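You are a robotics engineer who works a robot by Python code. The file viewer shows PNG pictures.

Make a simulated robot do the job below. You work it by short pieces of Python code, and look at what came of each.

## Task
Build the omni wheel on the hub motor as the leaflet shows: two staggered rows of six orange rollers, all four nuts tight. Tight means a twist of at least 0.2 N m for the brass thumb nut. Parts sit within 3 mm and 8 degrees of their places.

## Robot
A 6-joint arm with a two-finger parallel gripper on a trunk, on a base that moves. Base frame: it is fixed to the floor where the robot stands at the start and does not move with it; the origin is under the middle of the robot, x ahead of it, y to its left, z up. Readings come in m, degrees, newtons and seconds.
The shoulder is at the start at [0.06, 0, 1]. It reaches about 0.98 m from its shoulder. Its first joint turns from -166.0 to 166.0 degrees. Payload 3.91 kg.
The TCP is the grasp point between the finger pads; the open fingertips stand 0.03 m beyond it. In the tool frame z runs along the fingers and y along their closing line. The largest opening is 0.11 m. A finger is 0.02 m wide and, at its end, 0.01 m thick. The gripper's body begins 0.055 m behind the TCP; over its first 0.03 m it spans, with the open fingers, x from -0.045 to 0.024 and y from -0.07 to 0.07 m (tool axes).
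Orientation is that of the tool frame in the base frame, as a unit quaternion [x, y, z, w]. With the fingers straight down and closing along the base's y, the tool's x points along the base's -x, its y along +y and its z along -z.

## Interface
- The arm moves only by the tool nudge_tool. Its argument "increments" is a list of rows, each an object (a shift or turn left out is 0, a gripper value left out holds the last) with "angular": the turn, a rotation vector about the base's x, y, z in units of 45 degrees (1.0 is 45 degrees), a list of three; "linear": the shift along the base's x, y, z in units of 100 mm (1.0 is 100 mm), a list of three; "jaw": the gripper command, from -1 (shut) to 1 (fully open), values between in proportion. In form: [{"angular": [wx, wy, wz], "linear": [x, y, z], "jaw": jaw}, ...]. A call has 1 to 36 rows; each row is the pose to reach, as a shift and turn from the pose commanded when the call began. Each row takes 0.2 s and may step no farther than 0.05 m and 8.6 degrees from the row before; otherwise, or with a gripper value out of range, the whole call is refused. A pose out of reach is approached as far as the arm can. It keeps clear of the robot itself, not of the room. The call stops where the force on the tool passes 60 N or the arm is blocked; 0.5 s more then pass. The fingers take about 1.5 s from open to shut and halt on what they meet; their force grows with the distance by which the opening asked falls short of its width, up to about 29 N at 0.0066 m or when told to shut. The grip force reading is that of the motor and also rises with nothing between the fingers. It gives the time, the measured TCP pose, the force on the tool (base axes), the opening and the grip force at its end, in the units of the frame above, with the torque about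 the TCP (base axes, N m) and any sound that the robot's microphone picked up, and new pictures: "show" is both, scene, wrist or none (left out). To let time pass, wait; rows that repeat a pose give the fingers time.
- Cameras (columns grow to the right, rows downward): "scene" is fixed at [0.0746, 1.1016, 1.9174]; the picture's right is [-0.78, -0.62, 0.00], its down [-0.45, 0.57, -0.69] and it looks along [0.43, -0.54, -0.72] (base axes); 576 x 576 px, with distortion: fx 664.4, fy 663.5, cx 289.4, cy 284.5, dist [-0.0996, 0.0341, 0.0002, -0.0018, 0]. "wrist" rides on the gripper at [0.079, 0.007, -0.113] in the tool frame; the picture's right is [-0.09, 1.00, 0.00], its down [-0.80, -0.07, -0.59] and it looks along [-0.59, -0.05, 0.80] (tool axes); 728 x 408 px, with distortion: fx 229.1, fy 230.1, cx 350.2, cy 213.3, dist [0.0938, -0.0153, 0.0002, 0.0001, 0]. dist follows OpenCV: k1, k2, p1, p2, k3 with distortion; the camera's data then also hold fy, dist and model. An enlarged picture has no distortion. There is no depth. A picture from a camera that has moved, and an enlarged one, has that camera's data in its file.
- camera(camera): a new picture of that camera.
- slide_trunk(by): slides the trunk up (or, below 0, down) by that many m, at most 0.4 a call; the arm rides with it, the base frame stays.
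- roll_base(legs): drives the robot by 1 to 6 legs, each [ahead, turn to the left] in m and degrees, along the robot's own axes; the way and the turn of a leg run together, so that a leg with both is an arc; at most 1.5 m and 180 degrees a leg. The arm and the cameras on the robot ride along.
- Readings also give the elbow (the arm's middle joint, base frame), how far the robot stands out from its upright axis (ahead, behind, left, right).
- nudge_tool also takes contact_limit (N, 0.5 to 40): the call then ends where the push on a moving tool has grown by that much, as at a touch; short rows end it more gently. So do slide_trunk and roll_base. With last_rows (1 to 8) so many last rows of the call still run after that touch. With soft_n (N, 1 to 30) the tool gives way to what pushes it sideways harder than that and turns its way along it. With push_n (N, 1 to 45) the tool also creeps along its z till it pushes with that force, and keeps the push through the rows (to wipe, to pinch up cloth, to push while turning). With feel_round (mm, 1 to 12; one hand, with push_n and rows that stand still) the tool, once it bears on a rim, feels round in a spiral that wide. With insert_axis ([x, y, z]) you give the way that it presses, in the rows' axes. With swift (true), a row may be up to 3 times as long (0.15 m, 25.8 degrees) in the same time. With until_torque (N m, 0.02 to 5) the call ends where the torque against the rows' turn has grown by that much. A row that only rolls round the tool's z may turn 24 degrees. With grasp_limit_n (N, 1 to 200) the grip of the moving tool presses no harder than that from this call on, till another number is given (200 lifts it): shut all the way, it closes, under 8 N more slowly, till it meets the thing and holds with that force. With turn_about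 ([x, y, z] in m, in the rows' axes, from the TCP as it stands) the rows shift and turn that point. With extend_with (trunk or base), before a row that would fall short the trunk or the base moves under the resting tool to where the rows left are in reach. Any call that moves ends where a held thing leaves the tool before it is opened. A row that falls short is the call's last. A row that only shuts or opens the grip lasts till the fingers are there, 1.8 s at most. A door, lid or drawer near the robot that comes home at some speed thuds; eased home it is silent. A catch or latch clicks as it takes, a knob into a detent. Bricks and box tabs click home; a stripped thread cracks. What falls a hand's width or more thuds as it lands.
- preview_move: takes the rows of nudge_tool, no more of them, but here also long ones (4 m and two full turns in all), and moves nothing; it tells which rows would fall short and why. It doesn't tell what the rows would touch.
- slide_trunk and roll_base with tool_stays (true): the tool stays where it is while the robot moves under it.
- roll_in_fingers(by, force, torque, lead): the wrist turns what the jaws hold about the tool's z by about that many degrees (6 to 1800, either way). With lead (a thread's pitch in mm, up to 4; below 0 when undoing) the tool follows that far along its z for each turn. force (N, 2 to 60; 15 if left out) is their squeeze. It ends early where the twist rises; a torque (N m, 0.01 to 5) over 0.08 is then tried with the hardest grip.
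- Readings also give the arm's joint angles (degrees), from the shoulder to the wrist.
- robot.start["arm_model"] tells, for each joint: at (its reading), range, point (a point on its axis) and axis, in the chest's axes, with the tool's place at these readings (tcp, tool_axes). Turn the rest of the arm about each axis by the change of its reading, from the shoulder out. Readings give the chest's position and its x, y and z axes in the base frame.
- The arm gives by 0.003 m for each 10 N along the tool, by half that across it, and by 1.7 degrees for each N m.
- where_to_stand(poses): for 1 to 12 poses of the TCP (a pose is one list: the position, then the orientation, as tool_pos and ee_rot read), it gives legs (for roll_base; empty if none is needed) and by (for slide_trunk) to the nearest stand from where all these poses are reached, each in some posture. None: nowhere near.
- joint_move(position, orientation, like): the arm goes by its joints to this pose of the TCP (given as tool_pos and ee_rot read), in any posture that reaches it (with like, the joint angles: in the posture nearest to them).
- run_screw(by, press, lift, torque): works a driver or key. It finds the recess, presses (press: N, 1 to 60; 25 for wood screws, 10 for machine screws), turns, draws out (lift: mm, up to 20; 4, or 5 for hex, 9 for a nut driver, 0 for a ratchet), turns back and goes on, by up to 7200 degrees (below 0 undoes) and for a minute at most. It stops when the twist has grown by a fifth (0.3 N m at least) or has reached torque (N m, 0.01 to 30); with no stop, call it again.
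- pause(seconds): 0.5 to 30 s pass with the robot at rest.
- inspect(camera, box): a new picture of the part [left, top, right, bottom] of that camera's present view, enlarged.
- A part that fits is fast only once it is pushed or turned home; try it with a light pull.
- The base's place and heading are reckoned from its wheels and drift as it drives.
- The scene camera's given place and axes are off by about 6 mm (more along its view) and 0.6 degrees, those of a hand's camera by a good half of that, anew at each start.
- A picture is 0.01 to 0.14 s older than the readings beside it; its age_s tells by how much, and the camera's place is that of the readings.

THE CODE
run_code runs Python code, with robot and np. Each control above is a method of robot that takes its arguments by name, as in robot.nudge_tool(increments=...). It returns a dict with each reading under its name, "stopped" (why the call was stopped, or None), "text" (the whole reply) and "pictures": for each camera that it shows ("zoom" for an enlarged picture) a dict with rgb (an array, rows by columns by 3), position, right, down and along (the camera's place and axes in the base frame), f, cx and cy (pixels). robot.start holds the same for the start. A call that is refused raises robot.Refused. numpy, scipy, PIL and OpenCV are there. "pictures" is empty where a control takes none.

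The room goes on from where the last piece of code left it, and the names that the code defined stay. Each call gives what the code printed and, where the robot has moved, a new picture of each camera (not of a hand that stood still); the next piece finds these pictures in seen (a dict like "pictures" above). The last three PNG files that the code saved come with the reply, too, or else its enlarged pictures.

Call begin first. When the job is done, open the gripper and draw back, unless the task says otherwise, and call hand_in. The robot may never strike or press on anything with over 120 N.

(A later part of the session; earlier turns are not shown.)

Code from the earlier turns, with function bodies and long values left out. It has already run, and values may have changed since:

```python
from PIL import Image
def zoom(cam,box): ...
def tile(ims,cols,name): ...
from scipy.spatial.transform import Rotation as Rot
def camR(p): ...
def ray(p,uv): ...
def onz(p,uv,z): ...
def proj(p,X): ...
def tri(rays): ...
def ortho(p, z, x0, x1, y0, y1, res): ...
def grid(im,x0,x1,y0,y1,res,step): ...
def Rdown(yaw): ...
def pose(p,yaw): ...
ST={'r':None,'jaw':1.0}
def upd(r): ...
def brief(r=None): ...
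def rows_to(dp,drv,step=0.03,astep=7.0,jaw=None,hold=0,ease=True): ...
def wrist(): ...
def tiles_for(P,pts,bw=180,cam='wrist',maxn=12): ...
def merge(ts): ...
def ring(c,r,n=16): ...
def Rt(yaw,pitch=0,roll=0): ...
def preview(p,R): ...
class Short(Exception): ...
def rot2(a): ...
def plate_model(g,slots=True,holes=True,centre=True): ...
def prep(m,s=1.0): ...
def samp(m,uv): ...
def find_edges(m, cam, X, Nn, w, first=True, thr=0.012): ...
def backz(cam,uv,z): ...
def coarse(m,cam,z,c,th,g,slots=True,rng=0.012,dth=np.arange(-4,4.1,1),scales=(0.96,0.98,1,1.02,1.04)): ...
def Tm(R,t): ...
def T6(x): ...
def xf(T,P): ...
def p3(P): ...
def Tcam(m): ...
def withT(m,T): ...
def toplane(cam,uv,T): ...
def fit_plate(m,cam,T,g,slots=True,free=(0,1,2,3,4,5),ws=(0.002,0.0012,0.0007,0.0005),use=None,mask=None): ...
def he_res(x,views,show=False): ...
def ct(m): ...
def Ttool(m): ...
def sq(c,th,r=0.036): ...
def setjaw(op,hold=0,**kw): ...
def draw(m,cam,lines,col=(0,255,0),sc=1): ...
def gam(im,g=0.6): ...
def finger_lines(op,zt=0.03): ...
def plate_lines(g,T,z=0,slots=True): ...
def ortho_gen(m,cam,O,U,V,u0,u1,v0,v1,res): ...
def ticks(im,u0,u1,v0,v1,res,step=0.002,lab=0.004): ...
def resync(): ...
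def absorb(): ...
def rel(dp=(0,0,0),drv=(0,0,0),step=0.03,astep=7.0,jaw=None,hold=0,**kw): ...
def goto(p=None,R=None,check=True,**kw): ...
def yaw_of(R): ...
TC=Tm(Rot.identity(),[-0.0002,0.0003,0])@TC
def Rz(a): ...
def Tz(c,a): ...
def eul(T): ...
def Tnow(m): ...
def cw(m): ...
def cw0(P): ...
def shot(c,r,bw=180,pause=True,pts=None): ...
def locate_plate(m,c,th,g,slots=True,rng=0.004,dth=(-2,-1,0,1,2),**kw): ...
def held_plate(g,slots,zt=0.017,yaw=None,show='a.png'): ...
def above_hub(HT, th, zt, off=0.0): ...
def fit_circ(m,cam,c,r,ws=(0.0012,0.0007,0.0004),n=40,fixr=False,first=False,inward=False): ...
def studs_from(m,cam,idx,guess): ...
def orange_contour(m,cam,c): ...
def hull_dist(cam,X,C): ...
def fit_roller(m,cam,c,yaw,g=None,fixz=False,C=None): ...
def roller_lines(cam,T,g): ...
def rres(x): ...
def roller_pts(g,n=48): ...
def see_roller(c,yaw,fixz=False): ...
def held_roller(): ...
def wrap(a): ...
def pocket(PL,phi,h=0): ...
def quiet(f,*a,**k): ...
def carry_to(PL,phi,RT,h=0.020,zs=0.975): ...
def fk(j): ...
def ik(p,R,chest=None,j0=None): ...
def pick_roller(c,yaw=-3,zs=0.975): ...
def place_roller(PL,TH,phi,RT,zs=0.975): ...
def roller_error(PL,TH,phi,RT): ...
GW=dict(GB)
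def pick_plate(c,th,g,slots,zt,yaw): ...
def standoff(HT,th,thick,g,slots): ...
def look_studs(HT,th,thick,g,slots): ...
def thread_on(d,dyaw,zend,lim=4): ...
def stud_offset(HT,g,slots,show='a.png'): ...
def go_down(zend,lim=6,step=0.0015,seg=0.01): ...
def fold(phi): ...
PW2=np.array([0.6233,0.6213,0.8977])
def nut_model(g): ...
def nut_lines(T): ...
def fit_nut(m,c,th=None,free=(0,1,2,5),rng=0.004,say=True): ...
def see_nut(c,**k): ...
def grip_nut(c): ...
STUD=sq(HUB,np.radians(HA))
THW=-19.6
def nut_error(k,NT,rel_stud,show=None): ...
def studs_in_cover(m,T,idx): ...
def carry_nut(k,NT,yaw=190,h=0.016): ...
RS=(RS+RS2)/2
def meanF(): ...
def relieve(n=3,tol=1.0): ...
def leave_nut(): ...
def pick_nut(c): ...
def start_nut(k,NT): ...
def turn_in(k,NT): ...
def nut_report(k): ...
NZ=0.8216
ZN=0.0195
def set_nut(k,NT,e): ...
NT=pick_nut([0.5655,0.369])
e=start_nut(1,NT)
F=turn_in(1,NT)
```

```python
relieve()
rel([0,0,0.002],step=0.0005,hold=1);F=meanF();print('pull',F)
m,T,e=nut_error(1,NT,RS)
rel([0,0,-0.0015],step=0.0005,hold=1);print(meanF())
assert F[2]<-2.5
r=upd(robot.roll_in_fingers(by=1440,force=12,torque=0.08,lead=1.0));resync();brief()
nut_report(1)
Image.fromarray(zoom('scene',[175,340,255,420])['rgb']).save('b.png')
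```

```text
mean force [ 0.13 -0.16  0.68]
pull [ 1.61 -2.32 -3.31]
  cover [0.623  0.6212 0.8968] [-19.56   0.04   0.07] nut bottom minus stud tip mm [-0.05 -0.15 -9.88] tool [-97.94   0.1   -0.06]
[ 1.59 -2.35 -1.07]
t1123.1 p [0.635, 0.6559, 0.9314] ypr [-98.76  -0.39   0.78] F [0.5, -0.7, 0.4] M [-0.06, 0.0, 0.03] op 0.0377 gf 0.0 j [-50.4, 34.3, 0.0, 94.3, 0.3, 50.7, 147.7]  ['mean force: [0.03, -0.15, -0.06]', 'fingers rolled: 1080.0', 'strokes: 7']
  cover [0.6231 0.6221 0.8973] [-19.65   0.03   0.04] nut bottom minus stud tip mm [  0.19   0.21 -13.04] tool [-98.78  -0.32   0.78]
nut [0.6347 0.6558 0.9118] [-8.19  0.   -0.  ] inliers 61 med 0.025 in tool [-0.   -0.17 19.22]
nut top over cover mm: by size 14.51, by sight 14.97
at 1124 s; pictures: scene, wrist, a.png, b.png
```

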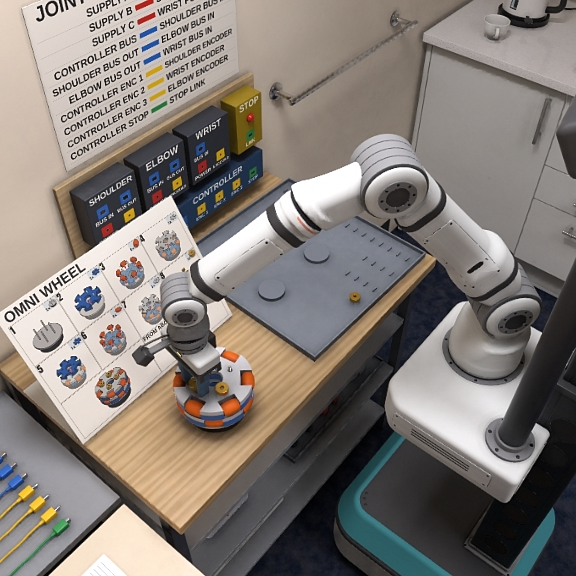

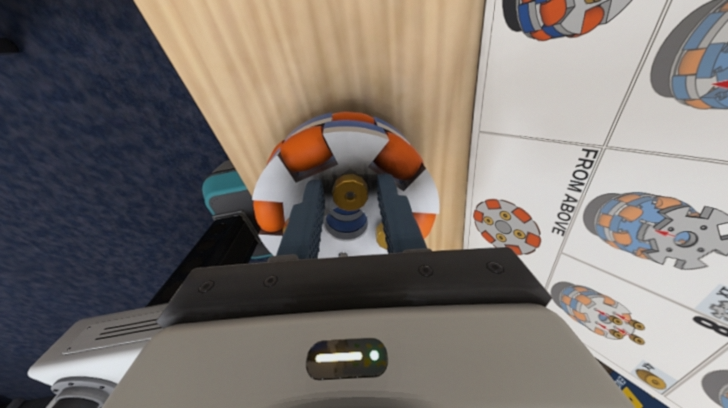

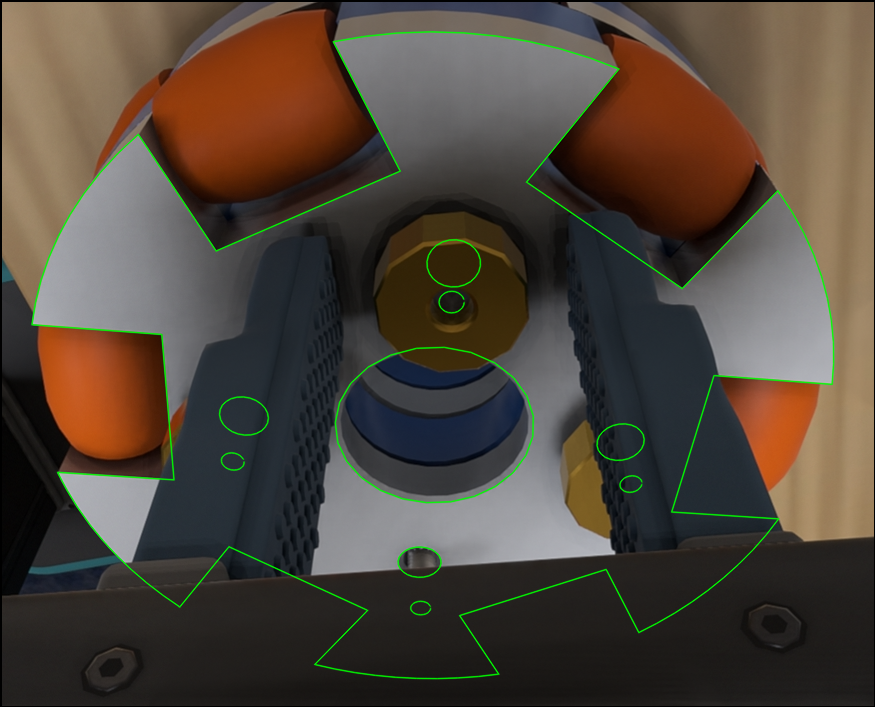

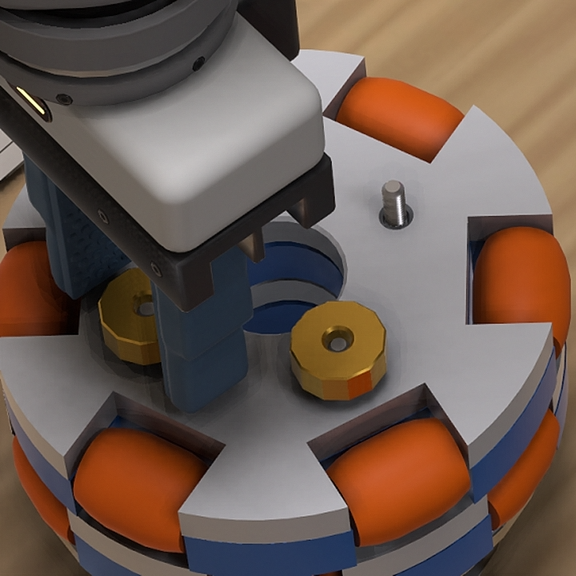

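```python
leave_nut()
goto([0.60,0.40,0.98],Rt(-30),step=0.04)
NT=pick_nut([0.5712,0.2222]);print(NT*1000)
e=start_nut(3,NT)
assert e[2]<-0.007
F=turn_in(3,NT)
if F[2]>-2:
    rel([0,0,0.002],step=0.0005,hold=1);F=meanF();print('pull',F);rel([0,0,-0.0015],step=0.0005,hold=1)
assert F[2]<-2
r=upd(robot.roll_in_fingers(by=1440,force=12,torque=0.08,lead=1.0));resync();brief()
nut_report(3)
Image.fromarray(zoom('scene',[175,340,255,420])['rgb']).save('b.png')
```

```text
nut [0.5697 0.222  0.8227] [13.88  0.   -0.  ] inliers 48 med 0.034 in tool [11.2   0.54 58.52]
nut [0.5711 0.2226 0.822 ] [13.48  0.   -0.  ] inliers 77 med 0.02 in tool [-0.61  0.35 38.69]
nut [0.5711 0.2215 0.8219] [13.52  0.   -0.  ] inliers 83 med 0.012 in tool [-0.35  0.36 31.25]
nut [0.571  0.2223 0.8216] [13.7  0.  -0. ] inliers 80 med 0.016 in tool [-0.4  -0.32 19.4 ]
nut [0.571  0.2223 0.8216] [13.55  0.   -0.  ] inliers 84 med 0.013 in tool [-0.4  -0.33 19.43]
nut [0.571  0.2223 0.8216] [13.59  0.   -0.  ] inliers 85 med 0.015 in tool [-0.4  -0.33 19.42]
nut [0.5695 0.2226 0.8213] [13.63  0.   -0.  ] inliers 82 med 0.012 in tool [ 0.39 -0.09 19.29]
t1142.3 p [0.5704, 0.2221, 0.8425] ypr [13.67  0.21 -0.14] F [-0.3, -0.3, 0.8] M [0.01, 0.0, 0.0] op 0.0236 gf 18.9 j [-1.5, 20.0, 0.0, 143.9, -0.4, 16.3, -13.1]  ['mean force: [0.19, -0.35, 0.23]', "joints allow a turn about the tool's z of: [180.0, -160.0]"]
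nut [0.5697 0.2223 0.8619] [13.6  0.  -0. ] inliers 62 med 0.032 in tool [ 0.47 -0.08 20.09]
[ 0.66   -0.0677 19.7957]
t1153.3 p [0.6119, 0.5882, 0.9609] ypr [-170.02    0.11   -0.01] F [-0.4, -0.3, -0.4] M [0.02, 0.02, 0.02] op 0.0236 gf 18.8 j [-47.6, 24.4, 0.0, 106.0, 0.0, 49.6, -143.8]  ["joints allow a turn about the tool's z of: [310.0, -20.0]"]
  cover [0.624  0.6213 0.8972] [-19.67  -0.01  -0.09] nut bottom minus stud tip mm [-0.52  0.21 16.66] tool [-170.08   -0.07    0.05]
  cover [0.6234 0.6205 0.8976] [-19.47   0.02  -0.06] nut bottom minus stud tip mm [-0.46 -0.81  4.97] tool [-169.88   -0.01    0.05]
  cover [0.6236 0.6216 0.8974] [-19.59   0.04  -0.1 ] nut bottom minus stud tip mm [-0.19 -0.6   2.73] tool [-169.99   -0.02    0.03]
  cover [0.6237 0.6216 0.8974] [-19.59   0.04  -0.08] nut bottom minus stud tip mm [-0.16 -0.59  2.77] tool [-169.99   -0.02    0.03]
  cover [0.6237 0.6219 0.8976] [-19.61   0.12  -0.05] nut bottom minus stud tip mm [-0.63  0.34  2.07] tool [-170.02    0.05    0.08]
  cover [0.6233 0.6201 0.8975] [-19.66   0.11  -0.1 ] nut bottom minus stud tip mm [ 0.27 -0.23  2.3 ] tool [-170.07    0.03    0.03]
t1165.5 p [0.6118, 0.5875, 0.936] ypr [-170.02    0.23   -0.02] F [-1.7, -0.5, -0.9] M [-0.03, 0.03, -0.03] op 0.0236 gf 19.2 j [-47.5, 26.6, 0.0, 107.0, 0.1, 46.4, -143.9] STOP:stopped in row 23: the force on the tool changed by as much as was asked; the commanded pose now lies on the row's line, as far along as the tool got ["joints allow a turn about the tool's z of: [310.0, -20.0]", "stopped in row 23: the force on the tool changed by as much as was asked; the commanded pose now lies on the row's line, as far along as the tool got"]
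  cover [0.6239 0.6211 0.8975] [-19.53   0.09  -0.04] nut bottom minus stud tip mm [ 0.21  0.05 -8.38] tool [-169.95    0.08    0.03]
  mean force [-1.37 -1.12 -1.15]
  mean force [-1.54 -1.14 -1.36]
  mean force [-0.93 -0.56 -2.69]
t1172.5 p [0.612, 0.5878, 0.9357] ypr [94.05 -0.08  0.08] F [2.9, 1.5, 3.2] M [-0.06, 0.04, 0.04] op 0.0236 gf 18.9 j [-47.5, 26.5, 0.0, 107.2, 0.0, 46.1, -47.9]  ["joints allow a turn about the tool's z of: [220.0, -120.0]"]
  mean force [2.3  1.3  2.34]
  mean force [-0.04 -0.24  2.94]
t1177.3 p [0.6131, 0.588, 0.9361] ypr [-2.29 -0.11 -0.  ] F [0.1, -1.3, 2.3] M [-0.04, 0.03, -0.03] op 0.0236 gf 19.2 j [-47.5, 26.7, 0.0, 107.0, -0.2, 46.3, 48.6]  ["joints allow a turn about the tool's z of: [120.0, -220.0]"]
  mean force [-0.18 -0.6   3.12]
t1180.8 p [0.6128, 0.5877, 0.9359] ypr [-98.19   0.09  -0.08] F [-0.5, 0.4, 0.5] M [0.02, -0.01, 0.04] op 0.0236 gf 18.9 j [-47.5, 26.7, 0.0, 107.0, 0.0, 46.5, 144.2]  ["joints allow a turn about the tool's z of: [20.0, -310.0]"]
  mean force [-0.09 -0.37  0.55]
  cover [0.6239 0.6215 0.8973] [-19.59   0.02   0.01] nut bottom minus stud tip mm [ 0.08  0.19 -9.23] tool [-97.96   0.12  -0.02]
pull [-0.72 -0.77 -2.37]
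t1258.9 p [0.6118, 0.5879, 0.9316] ypr [-28.35   0.56   0.14] F [0.1, 0.2, -0.4] M [0.0, 0.01, 0.0] op 0.0375 gf 0.1 j [-47.2, 27.2, 0.0, 107.0, 0.8, 46.1, 73.6] STOP:the twist at the wrist rose to the torque asked for ['mean force: [-0.24, 0.17, 0.16]', 'fingers rolled: 1031.0', 'strokes: 8', 'stopped: the twist at the wrist rose to the torque asked for']
  cover [0.6234 0.6213 0.8977] [-19.58   0.12   0.11] nut bottom minus stud tip mm [ -0.55   0.5  -13.4 ] tool [-28.3    0.75   0.28]
nut [0.6118 0.5872 0.9127] [31.68  0.   -0.  ] inliers 67 med 0.024 in tool [ 0.07 -0.2  18.86]
nut top over cover mm: by size 15.02, by sight 15.12
at 1259 s; pictures: scene, wrist, a.png, b.png
```

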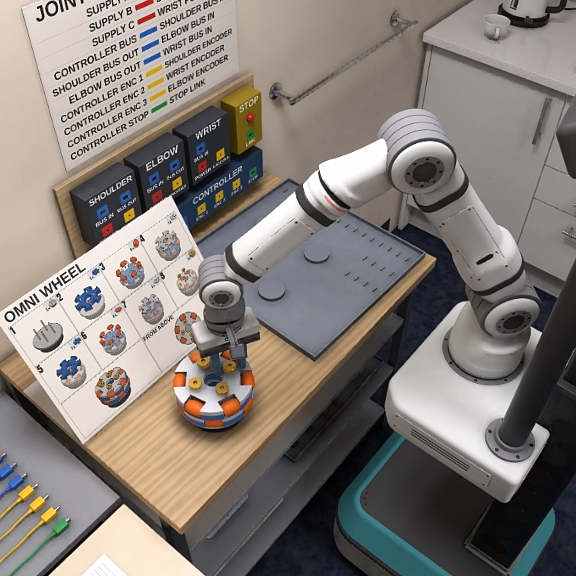

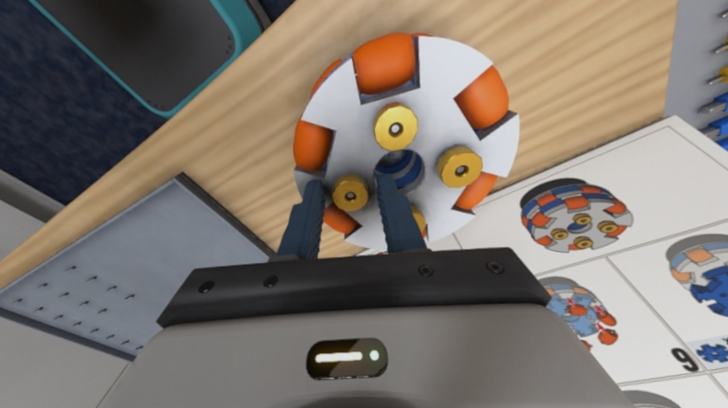

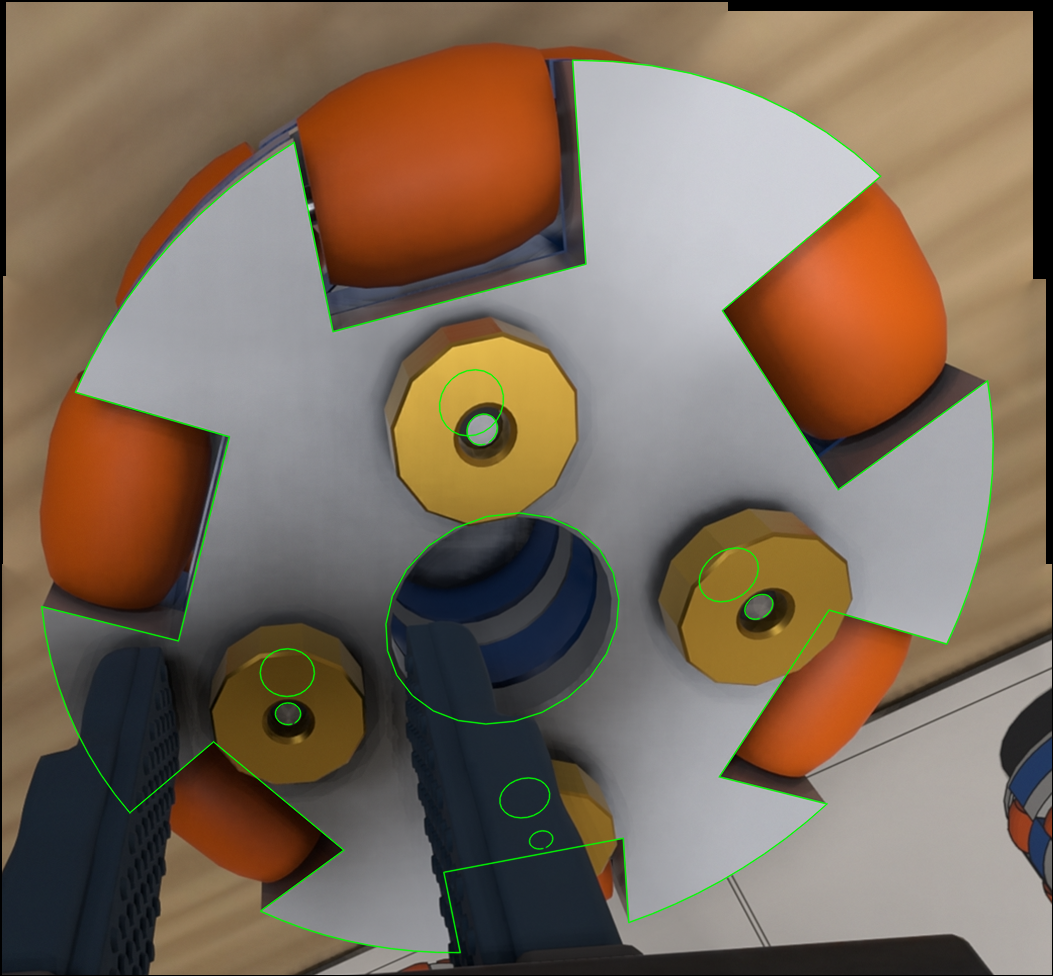

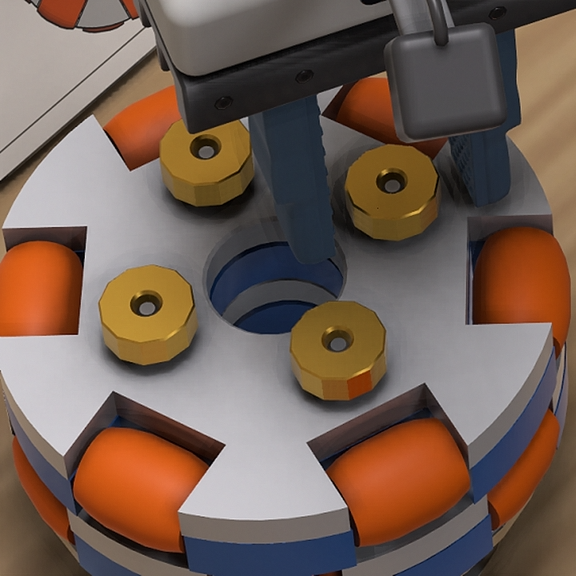

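```python
def meanM(n=4):
    Ms=[];Fs=[]
    for i in range(n):
        r=upd(robot.pause(seconds=0.5));Ms.append(r['moment']);Fs.append(r['mean force'])
    return np.mean(Ms,0),np.mean(Fs,0)
def regrip(k,yaw0=60):
    c=STUD[k]+[0,0,0.0026]
    if ST['cp'][2]<0.95: rel([0,0,0.952-ST['cp'][2]],step=0.005)
    setjaw(0.034);goto([c[0],c[1],c[2]+0.040],Rt(yaw0),step=0.02)
    m,T,Tt=see_nut(c,rng=0.0025);dy=(eul(T)[0]-yaw_of(Rot.from_matrix(Tnow(m)[:3,:3]))+15)%30-15
    d=Tnow(m)[:3,:3]@(Tt[:3,3]-[0,0,0.032]);rel(d,[0,0,dy],step=0.002)
    m,T,Tt=see_nut(c,rng=0.0025);dy=(eul(T)[0]-yaw_of(Rot.from_matrix(Tnow(m)[:3,:3]))+15)%30-15
    d=Tnow(m)[:3,:3]@(Tt[:3,3]-[0,0,0.019]);d[:2]*=0.6;r=rel(d,[0,0,0.7*dy],step=0.002,contact_limit=4,hold=1);assert not r['stopped']
    m,T,Tt=see_nut(c,rng=0.0025);assert abs(Tt[0,3])<0.0012 and abs(Tt[1,3])<0.0012 and Tt[2,3]>0.0165
    M0,F0=meanM()
    upd(robot.nudge_tool(increments=[{'jaw':-1}]*2,grasp_limit_n=200));brief();relieve(3,1.5)
    return c,eul(T)[0],M0
def twist(c,th0,M0,target=0.30,maxdeg=60,stepdeg=3.0):
    tot=0;Mz=0
    while tot<maxdeg:
        st=stepdeg if Mz<0.1 else min(stepdeg,1.5)
        r=rel([0,0,-st/360*0.001],[0,0,-st],astep=0.5,until_torque=0.25);tot+=st
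        M,F=meanM(3);Mz=M[2]-M0[2]
        mm=shot(c,0.02,bw=121,pause=False);Tn,_=fit_nut(mm,c,th=th0-tot if tot<6 else None,rng=0.0016,say=False)
        snd=[l for l in r['text'].split('\n') if 'sound' in l.lower() or 'crack' in l.lower()]
        print('turned %.1f tool yaw %.1f nut-tool %.1f Mz %.3f'%(tot,yaw_of(ST['R']),(eul(Tn)[0]-yaw_of(ST['R'])+15)%30-15,Mz),np.round(F,1),'op',ST['r']['opening'],'gf',ST['r']['grasp_force'],r['stopped'] or '',snd)
        if Mz>=target or snd: break
    return Mz
c,th0,M0=regrip(3);print(M0)
Mz=twist(c,th0,M0,maxdeg=30)
```

```text
nut [0.6118 0.5878 0.9126] [31.85  0.   -0.  ] inliers 55 med 0.037 in tool [ 0.51 -0.23 39.74]
nut [0.6128 0.5871 0.9138] [31.71  0.   -0.  ] inliers 46 med 0.042 in tool [-0.56  0.27 32.59]
nut [0.6116 0.5875 0.9125] [ 1.65  0.   -0.  ] inliers 74 med 0.019 in tool [-0.75  0.32 19.34]
t1271.6 p [0.612, 0.5866, 0.9309] ypr [61.85  0.22  0.14] F [-1.9, 0.3, 0.0] M [0.02, 0.03, -0.02] op 0.023 gf 29.1 j [-47.4, 26.9, 0.0, 107.3, 0.2, 45.8, -16.0]  ['mean force: [-0.7, -0.11, 0.08]', "joints allow a turn about the tool's z of: [180.0, -150.0]"]
  mean force [-1.57  0.92  0.05]
  mean force [-0.09 -0.25  0.72]
[0.0075 0.0125 0.    ]
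turned 3.0 tool yaw 58.9 nut-tool -0.4 Mz 0.057 [-0.3 -0.1  0.6] op 0.023 gf 28.8  []
turned 6.0 tool yaw 55.8 nut-tool -0.4 Mz 0.013 [-0.3 -0.2  0.5] op 0.023 gf 28.7  []
turned 9.0 tool yaw 52.8 nut-tool -0.5 Mz 0.047 [-0.3 -0.   0.6] op 0.023 gf 28.6  []
turned 12.0 tool yaw 50.0 nut-tool -0.1 Mz 0.010 [-0.1 -0.2  0.7] op 0.023 gf 28.9  []
turned 15.0 tool yaw 47.0 nut-tool -0.2 Mz 0.037 [-2.5 -1.9  0.1] op 0.023 gf 28.9  []
turned 18.0 tool yaw 44.1 nut-tool -0.2 Mz 0.030 [-0.3 -0.3  0.9] op 0.023 gf 28.9  []
turned 21.0 tool yaw 40.9 nut-tool -0.1 Mz 0.050 [-0.3 -0.2  0.6] op 0.023 gf 29.2  []
turned 24.0 tool yaw 38.0 nut-tool -0.1 Mz 0.037 [-0.3 -0.1  0.7] op 0.023 gf 29.0  []
turned 27.0 tool yaw 34.7 nut-tool -0.1 Mz 0.050 [-4.5 -0.1  0.3] op 0.023 gf 29.4  []
turned 30.0 tool yaw 31.9 nut-tool 0.2 Mz 0.057 [-0.2 -0.3  0.8] op 0.023 gf 28.8  []
at 1302 s; pictures: scene, wrist, 2509_zoom.png, 2515_zoom.png, 2521_zoom.png
```

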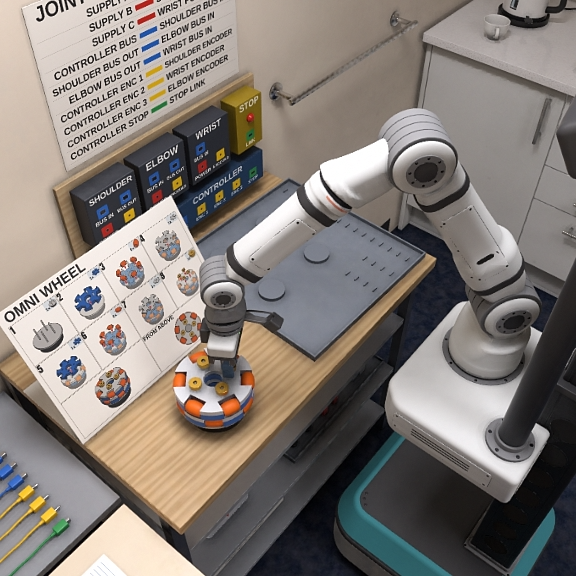

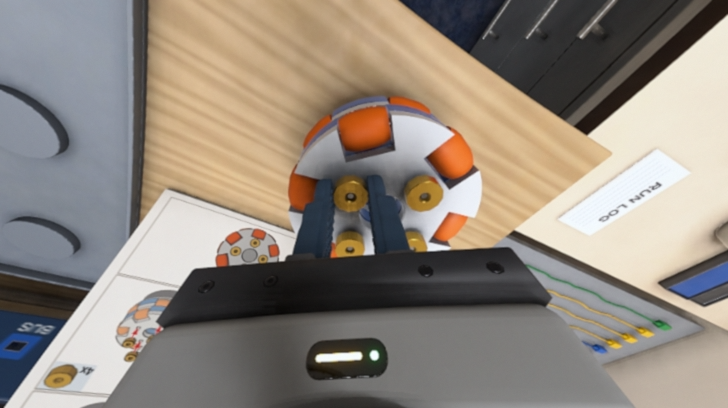

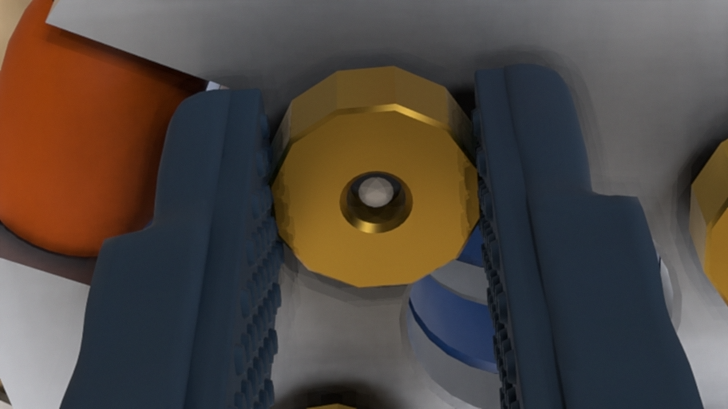

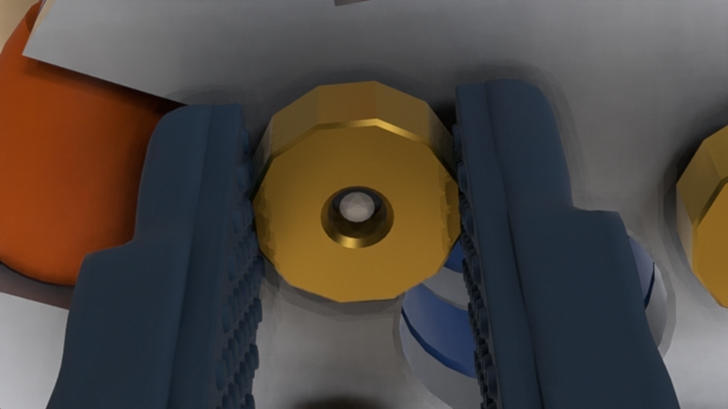

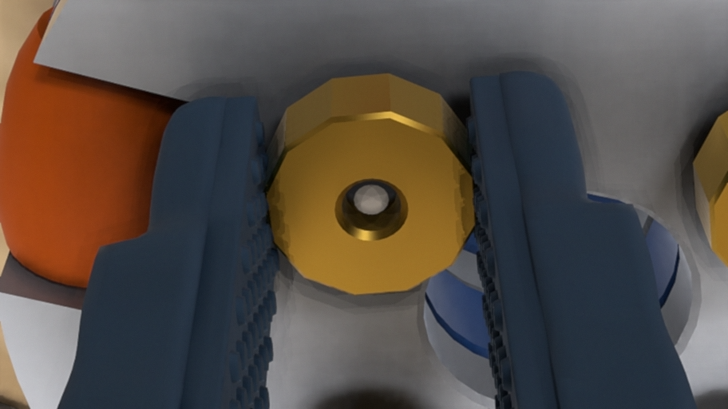

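```python
def twist(c,M0,target=0.30,maxdeg=60,stepdeg=4.0,ut=0.25):
    tot=0;Mz=0
    while tot<maxdeg:
        st=stepdeg if Mz<0.12 else min(stepdeg,2.0)
        r=rel([0,0,-st/360*0.001],[0,0,-st],astep=0.5,until_torque=ut);tot+=st
        M,F=meanM(3);Mz=M[2]-M0[2]
        mm=shot(c,0.02,bw=121,pause=False);Tn,_=fit_nut(mm,c,th=yaw_of(ST['R'])+1,rng=0.0016,say=False)
        snd=[l for l in r['text'].split('\n') if 'sound' in l.lower() or 'crack' in l.lower()]
        print('turned %.1f tool yaw %.1f nut-tool %.1f Mz end %.2f rest %.3f'%(tot,yaw_of(ST['R']),(eul(Tn)[0]-yaw_of(ST['R'])+15)%30-15,r['moment'][2],Mz),np.round(F,1),'op',ST['r']['opening'],r['stopped'] or '',snd)
        if Mz>=target or snd or r['stopped']: break
    Image.fromarray(gam(mm['rgb'])).save('a.png')
    return Mz
Mz=twist(c,M0,maxdeg=60)
```

```text
turned 4.0 tool yaw 27.5 nut-tool 0.3 Mz end 0.11 rest 0.043 [-0.1 -0.1  0.7] op 0.023  []
turned 8.0 tool yaw 23.9 nut-tool 0.2 Mz end 0.15 rest 0.060 [-2.   2.2  0. ] op 0.023  []
turned 12.0 tool yaw 19.8 nut-tool 0.4 Mz end 0.15 rest 0.047 [-0.6 -0.2  0.8] op 0.023  []
turned 16.0 tool yaw 16.0 nut-tool 0.3 Mz end 0.17 rest 0.053 [-2.   2.   0.4] op 0.023  []
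turned 20.0 tool yaw 11.9 nut-tool 0.3 Mz end 0.08 rest 0.047 [-0.7 -0.7 -0.2] op 0.023  []
turned 24.0 tool yaw 7.9 nut-tool 0.5 Mz end 0.15 rest 0.083 [-4.6 -0.   0. ] op 0.023  []
turned 28.0 tool yaw 3.9 nut-tool 1.3 Mz end 0.14 rest 0.060 [-2.5  1.5 -0.6] op 0.023  []
turned 32.0 tool yaw -0.0 nut-tool 1.1 Mz end 0.18 rest 0.070 [-2.9  1.7  0.1] op 0.023  []
turned 36.0 tool yaw -4.0 nut-tool 1.2 Mz end 0.16 rest 0.063 [-3.   1.4 -0.3] op 0.0231  []
turned 40.0 tool yaw -8.1 nut-tool 1.6 Mz end 0.15 rest 0.067 [-0.5 -0.6  0.1] op 0.0231  []
turned 44.0 tool yaw -12.0 nut-tool 1.5 Mz end 0.16 rest 0.087 [-2.3  1.4 -0.1] op 0.0231  []
turned 48.0 tool yaw -16.2 nut-tool 1.5 Mz end 0.18 rest 0.063 [-2.4  1.4 -0. ] op 0.0231  []
turned 52.0 tool yaw -20.1 nut-tool 1.8 Mz end 0.19 rest 0.083 [-2.7  1.9  0.1] op 0.0231  []
turned 56.0 tool yaw -24.0 nut-tool 2.2 Mz end 0.18 rest 0.067 [-2.8  1.9 -0.1] op 0.0231  []
turned 60.0 tool yaw -28.0 nut-tool 2.3 Mz end 0.12 rest 0.087 [-3.   1.9 -0.4] op 0.0231  []
at 1357 s; pictures: scene, wrist, a.png
```

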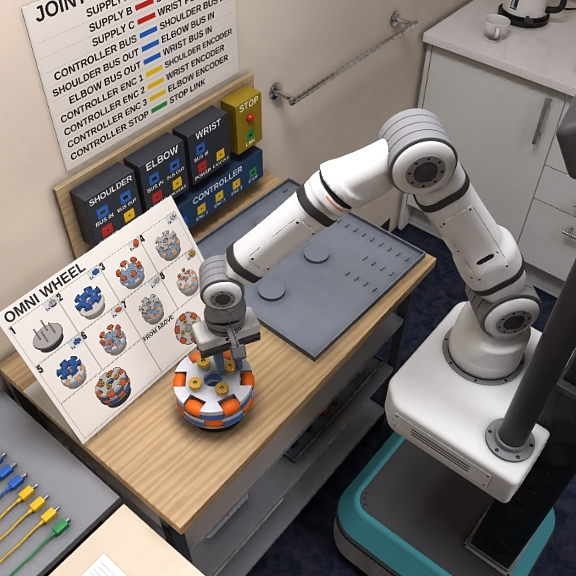

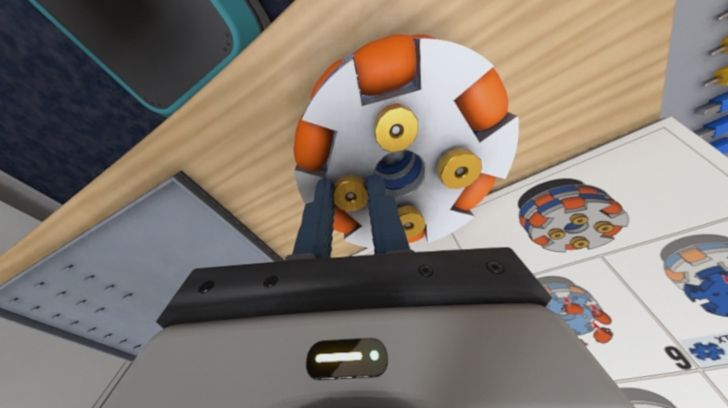

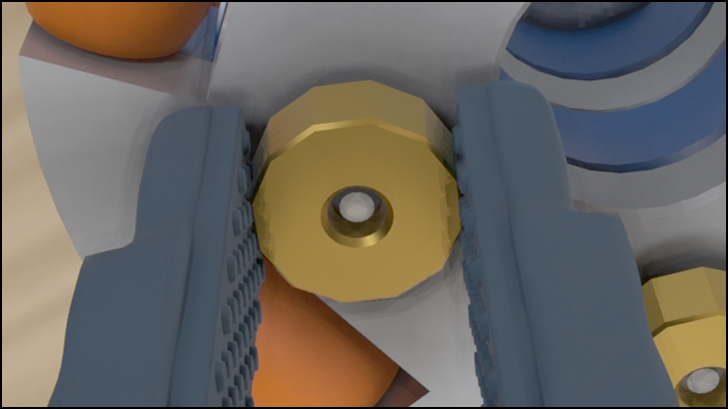

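```python
def twist2(c,target=0.30,ymin=-112,seg=24.0,astep=0.8):
    while yaw_of(ST['R'])-seg>ymin:
        M,F=meanM(4)
        if np.linalg.norm(F[:2])>3: rel([0.0001*F[0],0.0001*F[1],0],step=0.001,hold=1);M,F=meanM(3)
        ut=float(target-M[2]);y0=yaw_of(ST['R'])
        r=rel([0,0,-seg/360*0.001],[0,0,-seg],astep=astep,until_torque=ut)
        mm=shot(c,0.02,bw=121,pause=False);Tn,_=fit_nut(mm,c,rng=0.0016,say=False)
        snd=[l for l in r['text'].split('\n') if 'sound' in l.lower() or 'crack' in l.lower()]
        print('rest %.3f, asked +%.3f: yaw %.1f -> %.1f nut-tool %.1f Mz end %.2f'%(M[2],ut,y0,yaw_of(ST['R']),(eul(Tn)[0]-yaw_of(ST['R'])+15)%30-15,r['moment'][2]),r['ft_force'],'op',ST['r']['opening'],r['stopped'] or '',snd)
        if snd or r['stopped']: break
    Image.fromarray(gam(mm['rgb'])).save('a.png')
    return r
r=twist2(c);print(r['text'])
```

```text
rest 0.020, asked +0.280: yaw -28.0 -> -51.8 nut-tool 2.4 Mz end 0.11 [-0.2, -0.9, 0.2] op 0.0231  []
rest 0.072, asked +0.227: yaw -52.0 -> -75.8 nut-tool 2.7 Mz end 0.27 [1.9, 1.8, -0.4] op 0.0231  []
rest 0.057, asked +0.243: yaw -76.4 -> -99.7 nut-tool 2.8 Mz end 0.25 [1.8, 1.0, -0.4] op 0.0231  []
time: 1400.4
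tool_pos: [0.6119, 0.5879, 0.9317]
ee_rot: [0.764, 0.645, 0.0, -0.002]
ft_force: [1.8, 1.0, -0.4]
moment: [0.0, 0.0, 0.25]
opening: 0.0231
grasp_force: 29.2
joint angles: [-47.4, 27.0, 0.0, 107.3, 0.3, 45.7, 145.5]
elbow: [0.411, 0.3767, 1.3685]
joints allow a turn about the tool's z of: [20.0, -320.0]
trunk travel left (down, up): [-0.454, 0.156]
robot x, y, heading: [0.2009, 0.2265, -1.5]
stands out: [0.462, 0.26, 0.476, 0.263]
chest position: [0.2021, 0.2242, 1.0288]
chest axes: [[0.9997, -0.0245, -0.0004], [0.0245, 0.9997, -0.0003], [0.0004, 0.0003, 1.0]]
at 1400 s; pictures: scene, wrist, a.png
```

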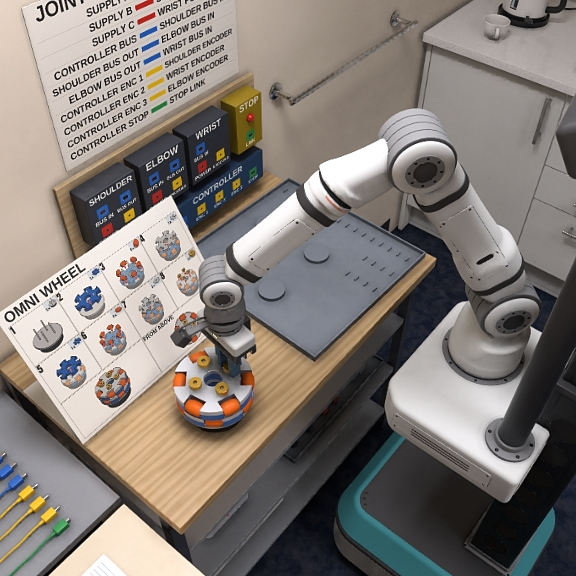

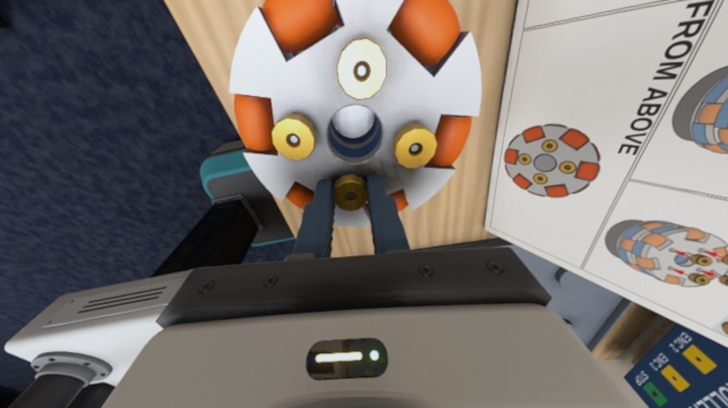

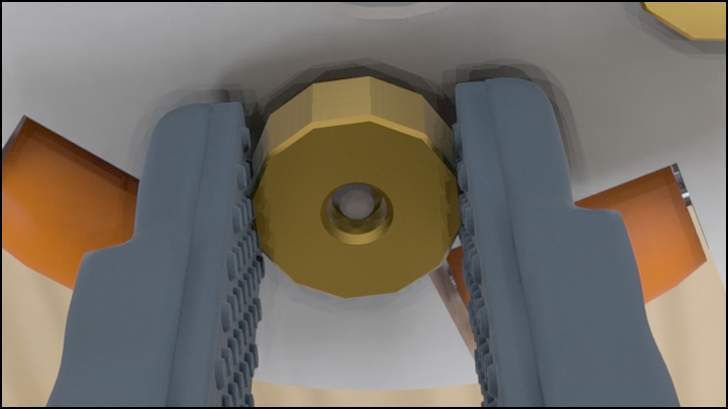

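```python
def let_go():
    setjaw(0.034,1);rel([0,0,0.022],step=0.005)
def regrip(k,yaw0=60):
    c=STUD[k]+[0,0,0.0026]
    if ST['cp'][2]<0.95: rel([0,0,0.952-ST['cp'][2]],step=0.005)
    setjaw(0.034);y=yaw_of(ST['cR'])
    goto([c[0],c[1],c[2]+0.045],Rt((y+yaw0)/2),step=0.02);goto([c[0],c[1],c[2]+0.040],Rt(yaw0),step=0.02)
    m,T,Tt=see_nut(c,rng=0.0025);dy=(eul(T)[0]-yaw_of(Rot.from_matrix(Tnow(m)[:3,:3]))+15)%30-15
    d=Tnow(m)[:3,:3]@(Tt[:3,3]-[0,0,0.032]);rel(d,[0,0,dy],step=0.002)
    m,T,Tt=see_nut(c,rng=0.0025);dy=(eul(T)[0]-yaw_of(Rot.from_matrix(Tnow(m)[:3,:3]))+15)%30-15
    d=Tnow(m)[:3,:3]@(Tt[:3,3]-[0,0,0.019]);d[:2]*=0.6;r=rel(d,[0,0,0.7*dy],step=0.002,contact_limit=4,hold=1);assert not r['stopped']
    m,T,Tt=see_nut(c,rng=0.0025);assert abs(Tt[0,3])<0.0015 and abs(Tt[1,3])<0.0015 and Tt[2,3]>0.0165
    upd(robot.nudge_tool(increments=[{'jaw':-1}]*2,grasp_limit_n=200));brief();relieve(3,1.5)
    return c
let_go()
c=regrip(1,150)
r=twist2(c,seg=28.0,astep=0.8)
```

```text
nut [0.6349 0.6559 0.9121] [21.58  0.   -0.  ] inliers 60 med 0.023 in tool [-0.19  0.13 41.52]
nut [0.6348 0.6557 0.9123] [21.36  0.   -0.  ] inliers 69 med 0.022 in tool [-0.21 -0.04 31.72]
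nut [0.6354 0.6554 0.9118] [20.98  0.   -0.  ] inliers 62 med 0.024 in tool [-0.13 -0.04 18.7 ]
t1416.9 p [0.6367, 0.6555, 0.9299] ypr [141.57  -0.11  -0.04] F [1.9, 1.5, 0.0] M [0.01, -0.01, 0.03] op 0.0233 gf 29.0 j [-50.6, 34.7, 0.0, 93.7, -0.1, 51.6, -92.4]  ['mean force: [1.12, 1.38, 0.01]', "joints allow a turn about the tool's z of: [260.0, -80.0]"]
  mean force [2.02 1.76 0.04]
  mean force [-0.83 -0.78 -0.05]
rest -0.028, asked +0.328: yaw 141.6 -> 113.6 nut-tool 0.0 Mz end 0.08 [1.6, -1.7, -0.5] op 0.0233  []
rest 0.040, asked +0.260: yaw 113.5 -> 85.7 nut-tool 0.7 Mz end 0.03 [1.4, 1.8, -0.5] op 0.0233  []
rest 0.042, asked +0.258: yaw 85.5 -> 57.9 nut-tool 2.6 Mz end 0.19 [-1.1, -0.4, -0.1] op 0.0233  []
rest 0.062, asked +0.237: yaw 57.8 -> 29.5 nut-tool 3.8 Mz end 0.18 [0.2, -0.6, -0.3] op 0.0233  []
rest 0.050, asked +0.250: yaw 29.3 -> 1.5 nut-tool 4.7 Mz end 0.08 [-0.1, -0.8, -0.3] op 0.0233  []
rest 0.077, asked +0.222: yaw 1.5 -> -26.4 nut-tool 6.4 Mz end 0.26 [2.0, -1.8, -0.4] op 0.0234  []
rest 0.090, asked +0.210: yaw -26.7 -> -54.4 nut-tool -6.4 Mz end 0.10 [-0.6, -0.9, 0.1] op 0.0233  []
rest 0.047, asked +0.253: yaw -54.4 -> -63.6 nut-tool 0.3 Mz end -0.03 [-0.5, 0.0, 1.6] op 0.0234 stopped in row 13: the torque grew by the amount asked; the commanded pose is now the measured one []
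at 1517 s; pictures: scene, wrist, a.png
```

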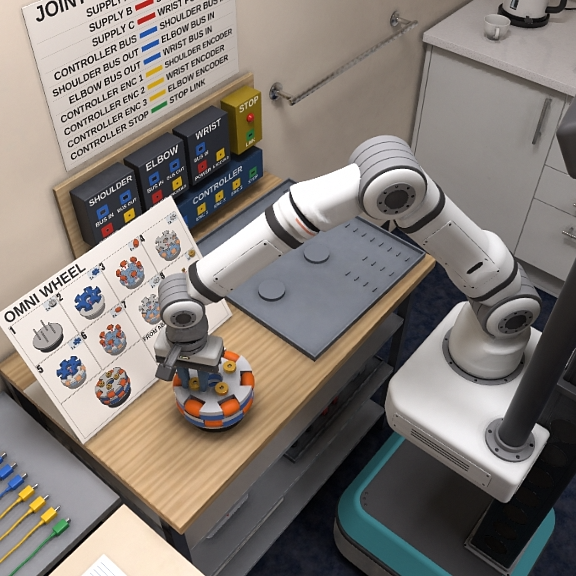

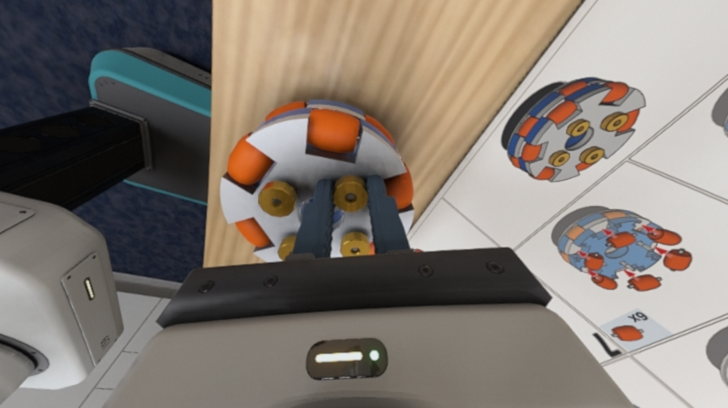

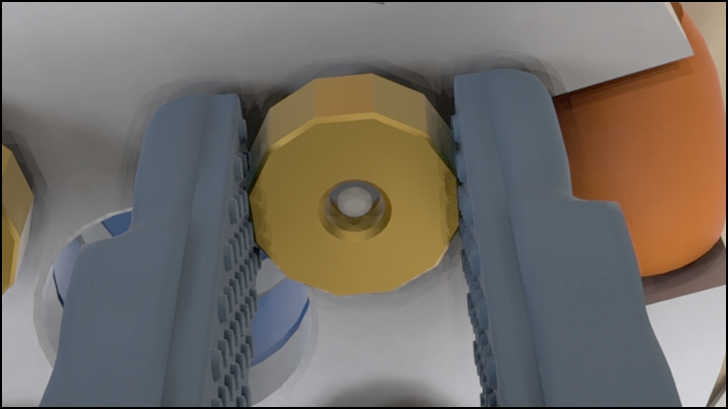

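```python
def nut_angle(c):
    mm=shot(c,0.02,bw=121,pause=False);Tn,_=fit_nut(mm,c,rng=0.0016,say=False);return eul(Tn)[0],mm
def twist3(c,target=0.29,ymin=-112,seg=24.0,astep=1.5,maxslip=3.5):
    a0,_=nut_angle(c);s0=(a0-yaw_of(ST['R'])+15)%30-15;tot=0
    while yaw_of(ST['R'])-seg>ymin:
        M,F=meanM(3)
        ut=float(target-M[2]);y0=yaw_of(ST['R'])
        r=rel([0,0,-seg/360*0.001],[0,0,-seg],astep=astep,until_torque=ut)
        a,mm=nut_angle(c);s=(a-yaw_of(ST['R'])+15)%30-15;tot+=(y0-yaw_of(ST['R']))-(s-s0);s0=s
        snd=[l for l in r['text'].split('\n') if 'sound' in l.lower() or 'crack' in l.lower()]
        print('rest %.3f +%.3f: yaw %.1f -> %.1f slip %.1f nut total %.1f Mz end %.2f'%(M[2],ut,y0,yaw_of(ST['R']),s,tot,r['moment'][2]),r['ft_force'],'STOP' if r['stopped'] else '',snd)
        if snd: raise Short('sound')
        if r['stopped']: return True,tot
        if s>maxslip: break
    return False,tot
let_go()
for k in (0,2):
    total=0
    for i in range(3):
        c=quiet(regrip,k,150 if i==0 else 90);ok,t=twist3(c);total+=t;let_go()
        print('nut',k,'stopped',ok,'total',round(total,1))
        if ok or total>190: break
Image.fromarray(zoom('scene',[175,340,255,420])['rgb']).save('b.png')
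```

```text
rest 0.020 +0.270: yaw 163.3 -> 139.3 slip -0.3 nut total 24.0 Mz end 0.07 [0.3, 0.0, 0.6]  []
rest -0.007 +0.297: yaw 139.3 -> 115.1 slip -0.2 nut total 48.1 Mz end 0.01 [1.4, -2.9, 1.3]  []
rest 0.033 +0.257: yaw 115.2 -> 91.1 slip -0.0 nut total 71.9 Mz end 0.01 [-0.6, -0.1, -0.5]  []
rest 0.000 +0.290: yaw 91.1 -> 67.2 slip -0.4 nut total 96.3 Mz end 0.06 [-0.8, -0.8, 0.4]  []
rest -0.027 +0.317: yaw 67.2 -> 43.3 slip -0.2 nut total 120.0 Mz end 0.07 [-1.3, -0.4, -0.1]  []
rest 0.050 +0.240: yaw 43.3 -> 19.6 slip -0.1 nut total 143.6 Mz end 0.11 [-1.1, -0.7, 0.2]  []
rest 0.053 +0.237: yaw 19.3 -> -4.5 slip -0.2 nut total 167.5 Mz end 0.17 [-2.0, -2.0, -0.2]  []
rest 0.053 +0.237: yaw -4.7 -> -28.4 slip 0.3 nut total 190.7 Mz end 0.18 [-1.0, -1.0, 0.0]  []
rest 0.050 +0.240: yaw -28.6 -> -42.8 slip 2.4 nut total 202.8 Mz end -0.06 [-1.9, -0.8, 0.6] STOP []
nut 0 stopped True total 202.8
rest -0.010 +0.300: yaw 157.4 -> 133.5 slip -0.6 nut total 24.5 Mz end 0.02 [-1.7, -1.7, 0.9]  []
rest 0.030 +0.260: yaw 133.5 -> 109.3 slip -0.4 nut total 48.6 Mz end 0.02 [-0.3, -0.5, 0.0]  []
rest -0.003 +0.293: yaw 109.3 -> 85.4 slip -0.3 nut total 72.4 Mz end 0.00 [-0.9, -0.8, -1.1]  []
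rest 0.003 +0.287: yaw 85.4 -> 61.5 slip 0.3 nut total 95.6 Mz end 0.08 [-0.3, -1.4, 0.2]  []
rest 0.023 +0.267: yaw 61.5 -> 37.4 slip -0.3 nut total 120.2 Mz end 0.09 [-0.6, -1.1, 0.2]  []
rest 0.037 +0.253: yaw 37.3 -> 13.3 slip -0.1 nut total 144.0 Mz end 0.10 [-0.7, -1.7, -0.7]  []
rest 0.047 +0.243: yaw 13.2 -> -10.3 slip 0.3 nut total 167.1 Mz end 0.18 [-1.5, -1.0, 0.6]  []
rest 0.067 +0.223: yaw -10.6 -> -34.2 slip 0.5 nut total 190.6 Mz end 0.23 [-0.4, -1.5, 0.3]  []
rest 0.070 +0.220: yaw -34.4 -> -45.3 slip 2.2 nut total 199.8 Mz end -0.03 [0.7, -0.9, -0.2] STOP []
nut 2 stopped True total 199.8
at 1645 s; pictures: scene, wrist, b.png
```

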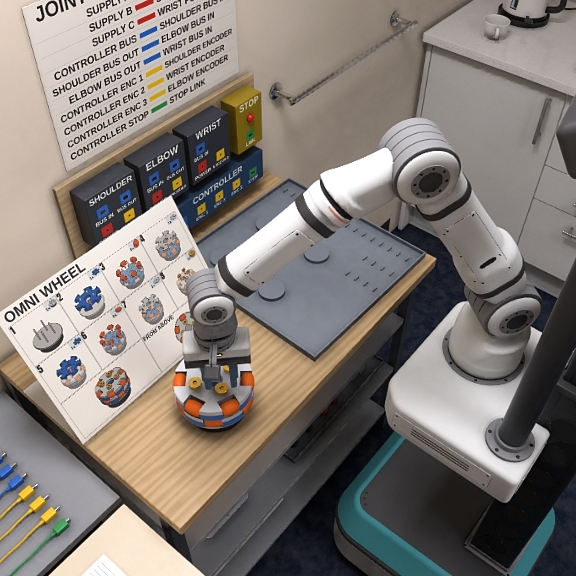

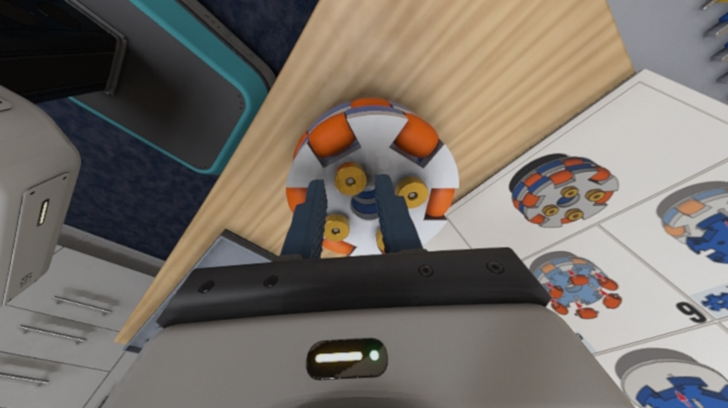

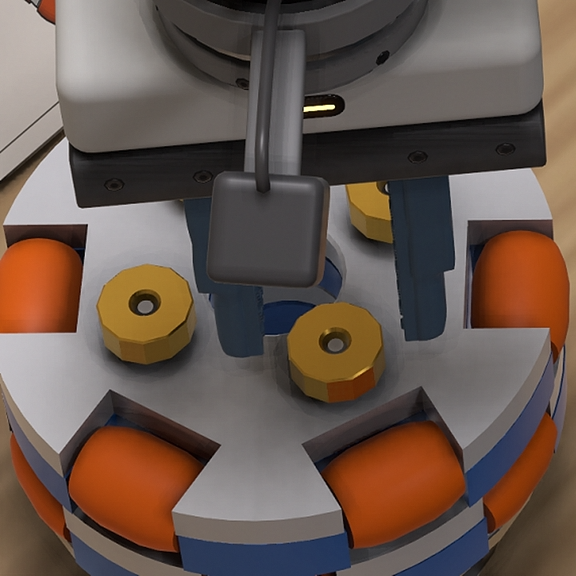

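```python
goto([ST['cp'][0],ST['cp'][1],0.975]);goto([0.645,0.614,0.975],Rt(-18.8),jaw=1)
m=shot(PW2,0.08,bw=150);T,Tt=locate_plate(m,PW2,THW,GW,False,dth=np.arange(-6,6.1,1),use=['floor','side','rim','centre'])
NP=[]
for k in range(4):
    c=xf(T,RS[k]+[0,0,0.0026]);Tn,_=fit_nut(m,c,rng=0.002,say=False);NP.append(Tn);print(k,xf(np.linalg.inv(T),Tn[:3,3])*1000,eul(Tn)[0])
Image.fromarray(draw(m,cw(m),plate_lines(GW,T,slots=False)+sum([nut_lines(t) for t in NP],[]))).save('a.png')
Zs=zoom('scene',[160,340,270,450]);Image.fromarray(Zs['rgb']).save('b.png')
```

```text
plate world [0.6235 0.621  0.8983] [-20.6821   0.0397  -0.0622] n 348 med 0.032 in tool mm [22.9833  0.9882 77.487 ]
0 [35.7937  0.5129 15.3581] -10.533840287470028
1 [-0.5201 35.9284 14.6305] 26.559407427993573
2 [-35.9671  -0.7144  14.5267] 17.216595158581224
3 [  0.6455 -36.1165  14.8473] 23.044011977761077
at 1647 s; pictures: scene, wrist, a.png, b.png
```

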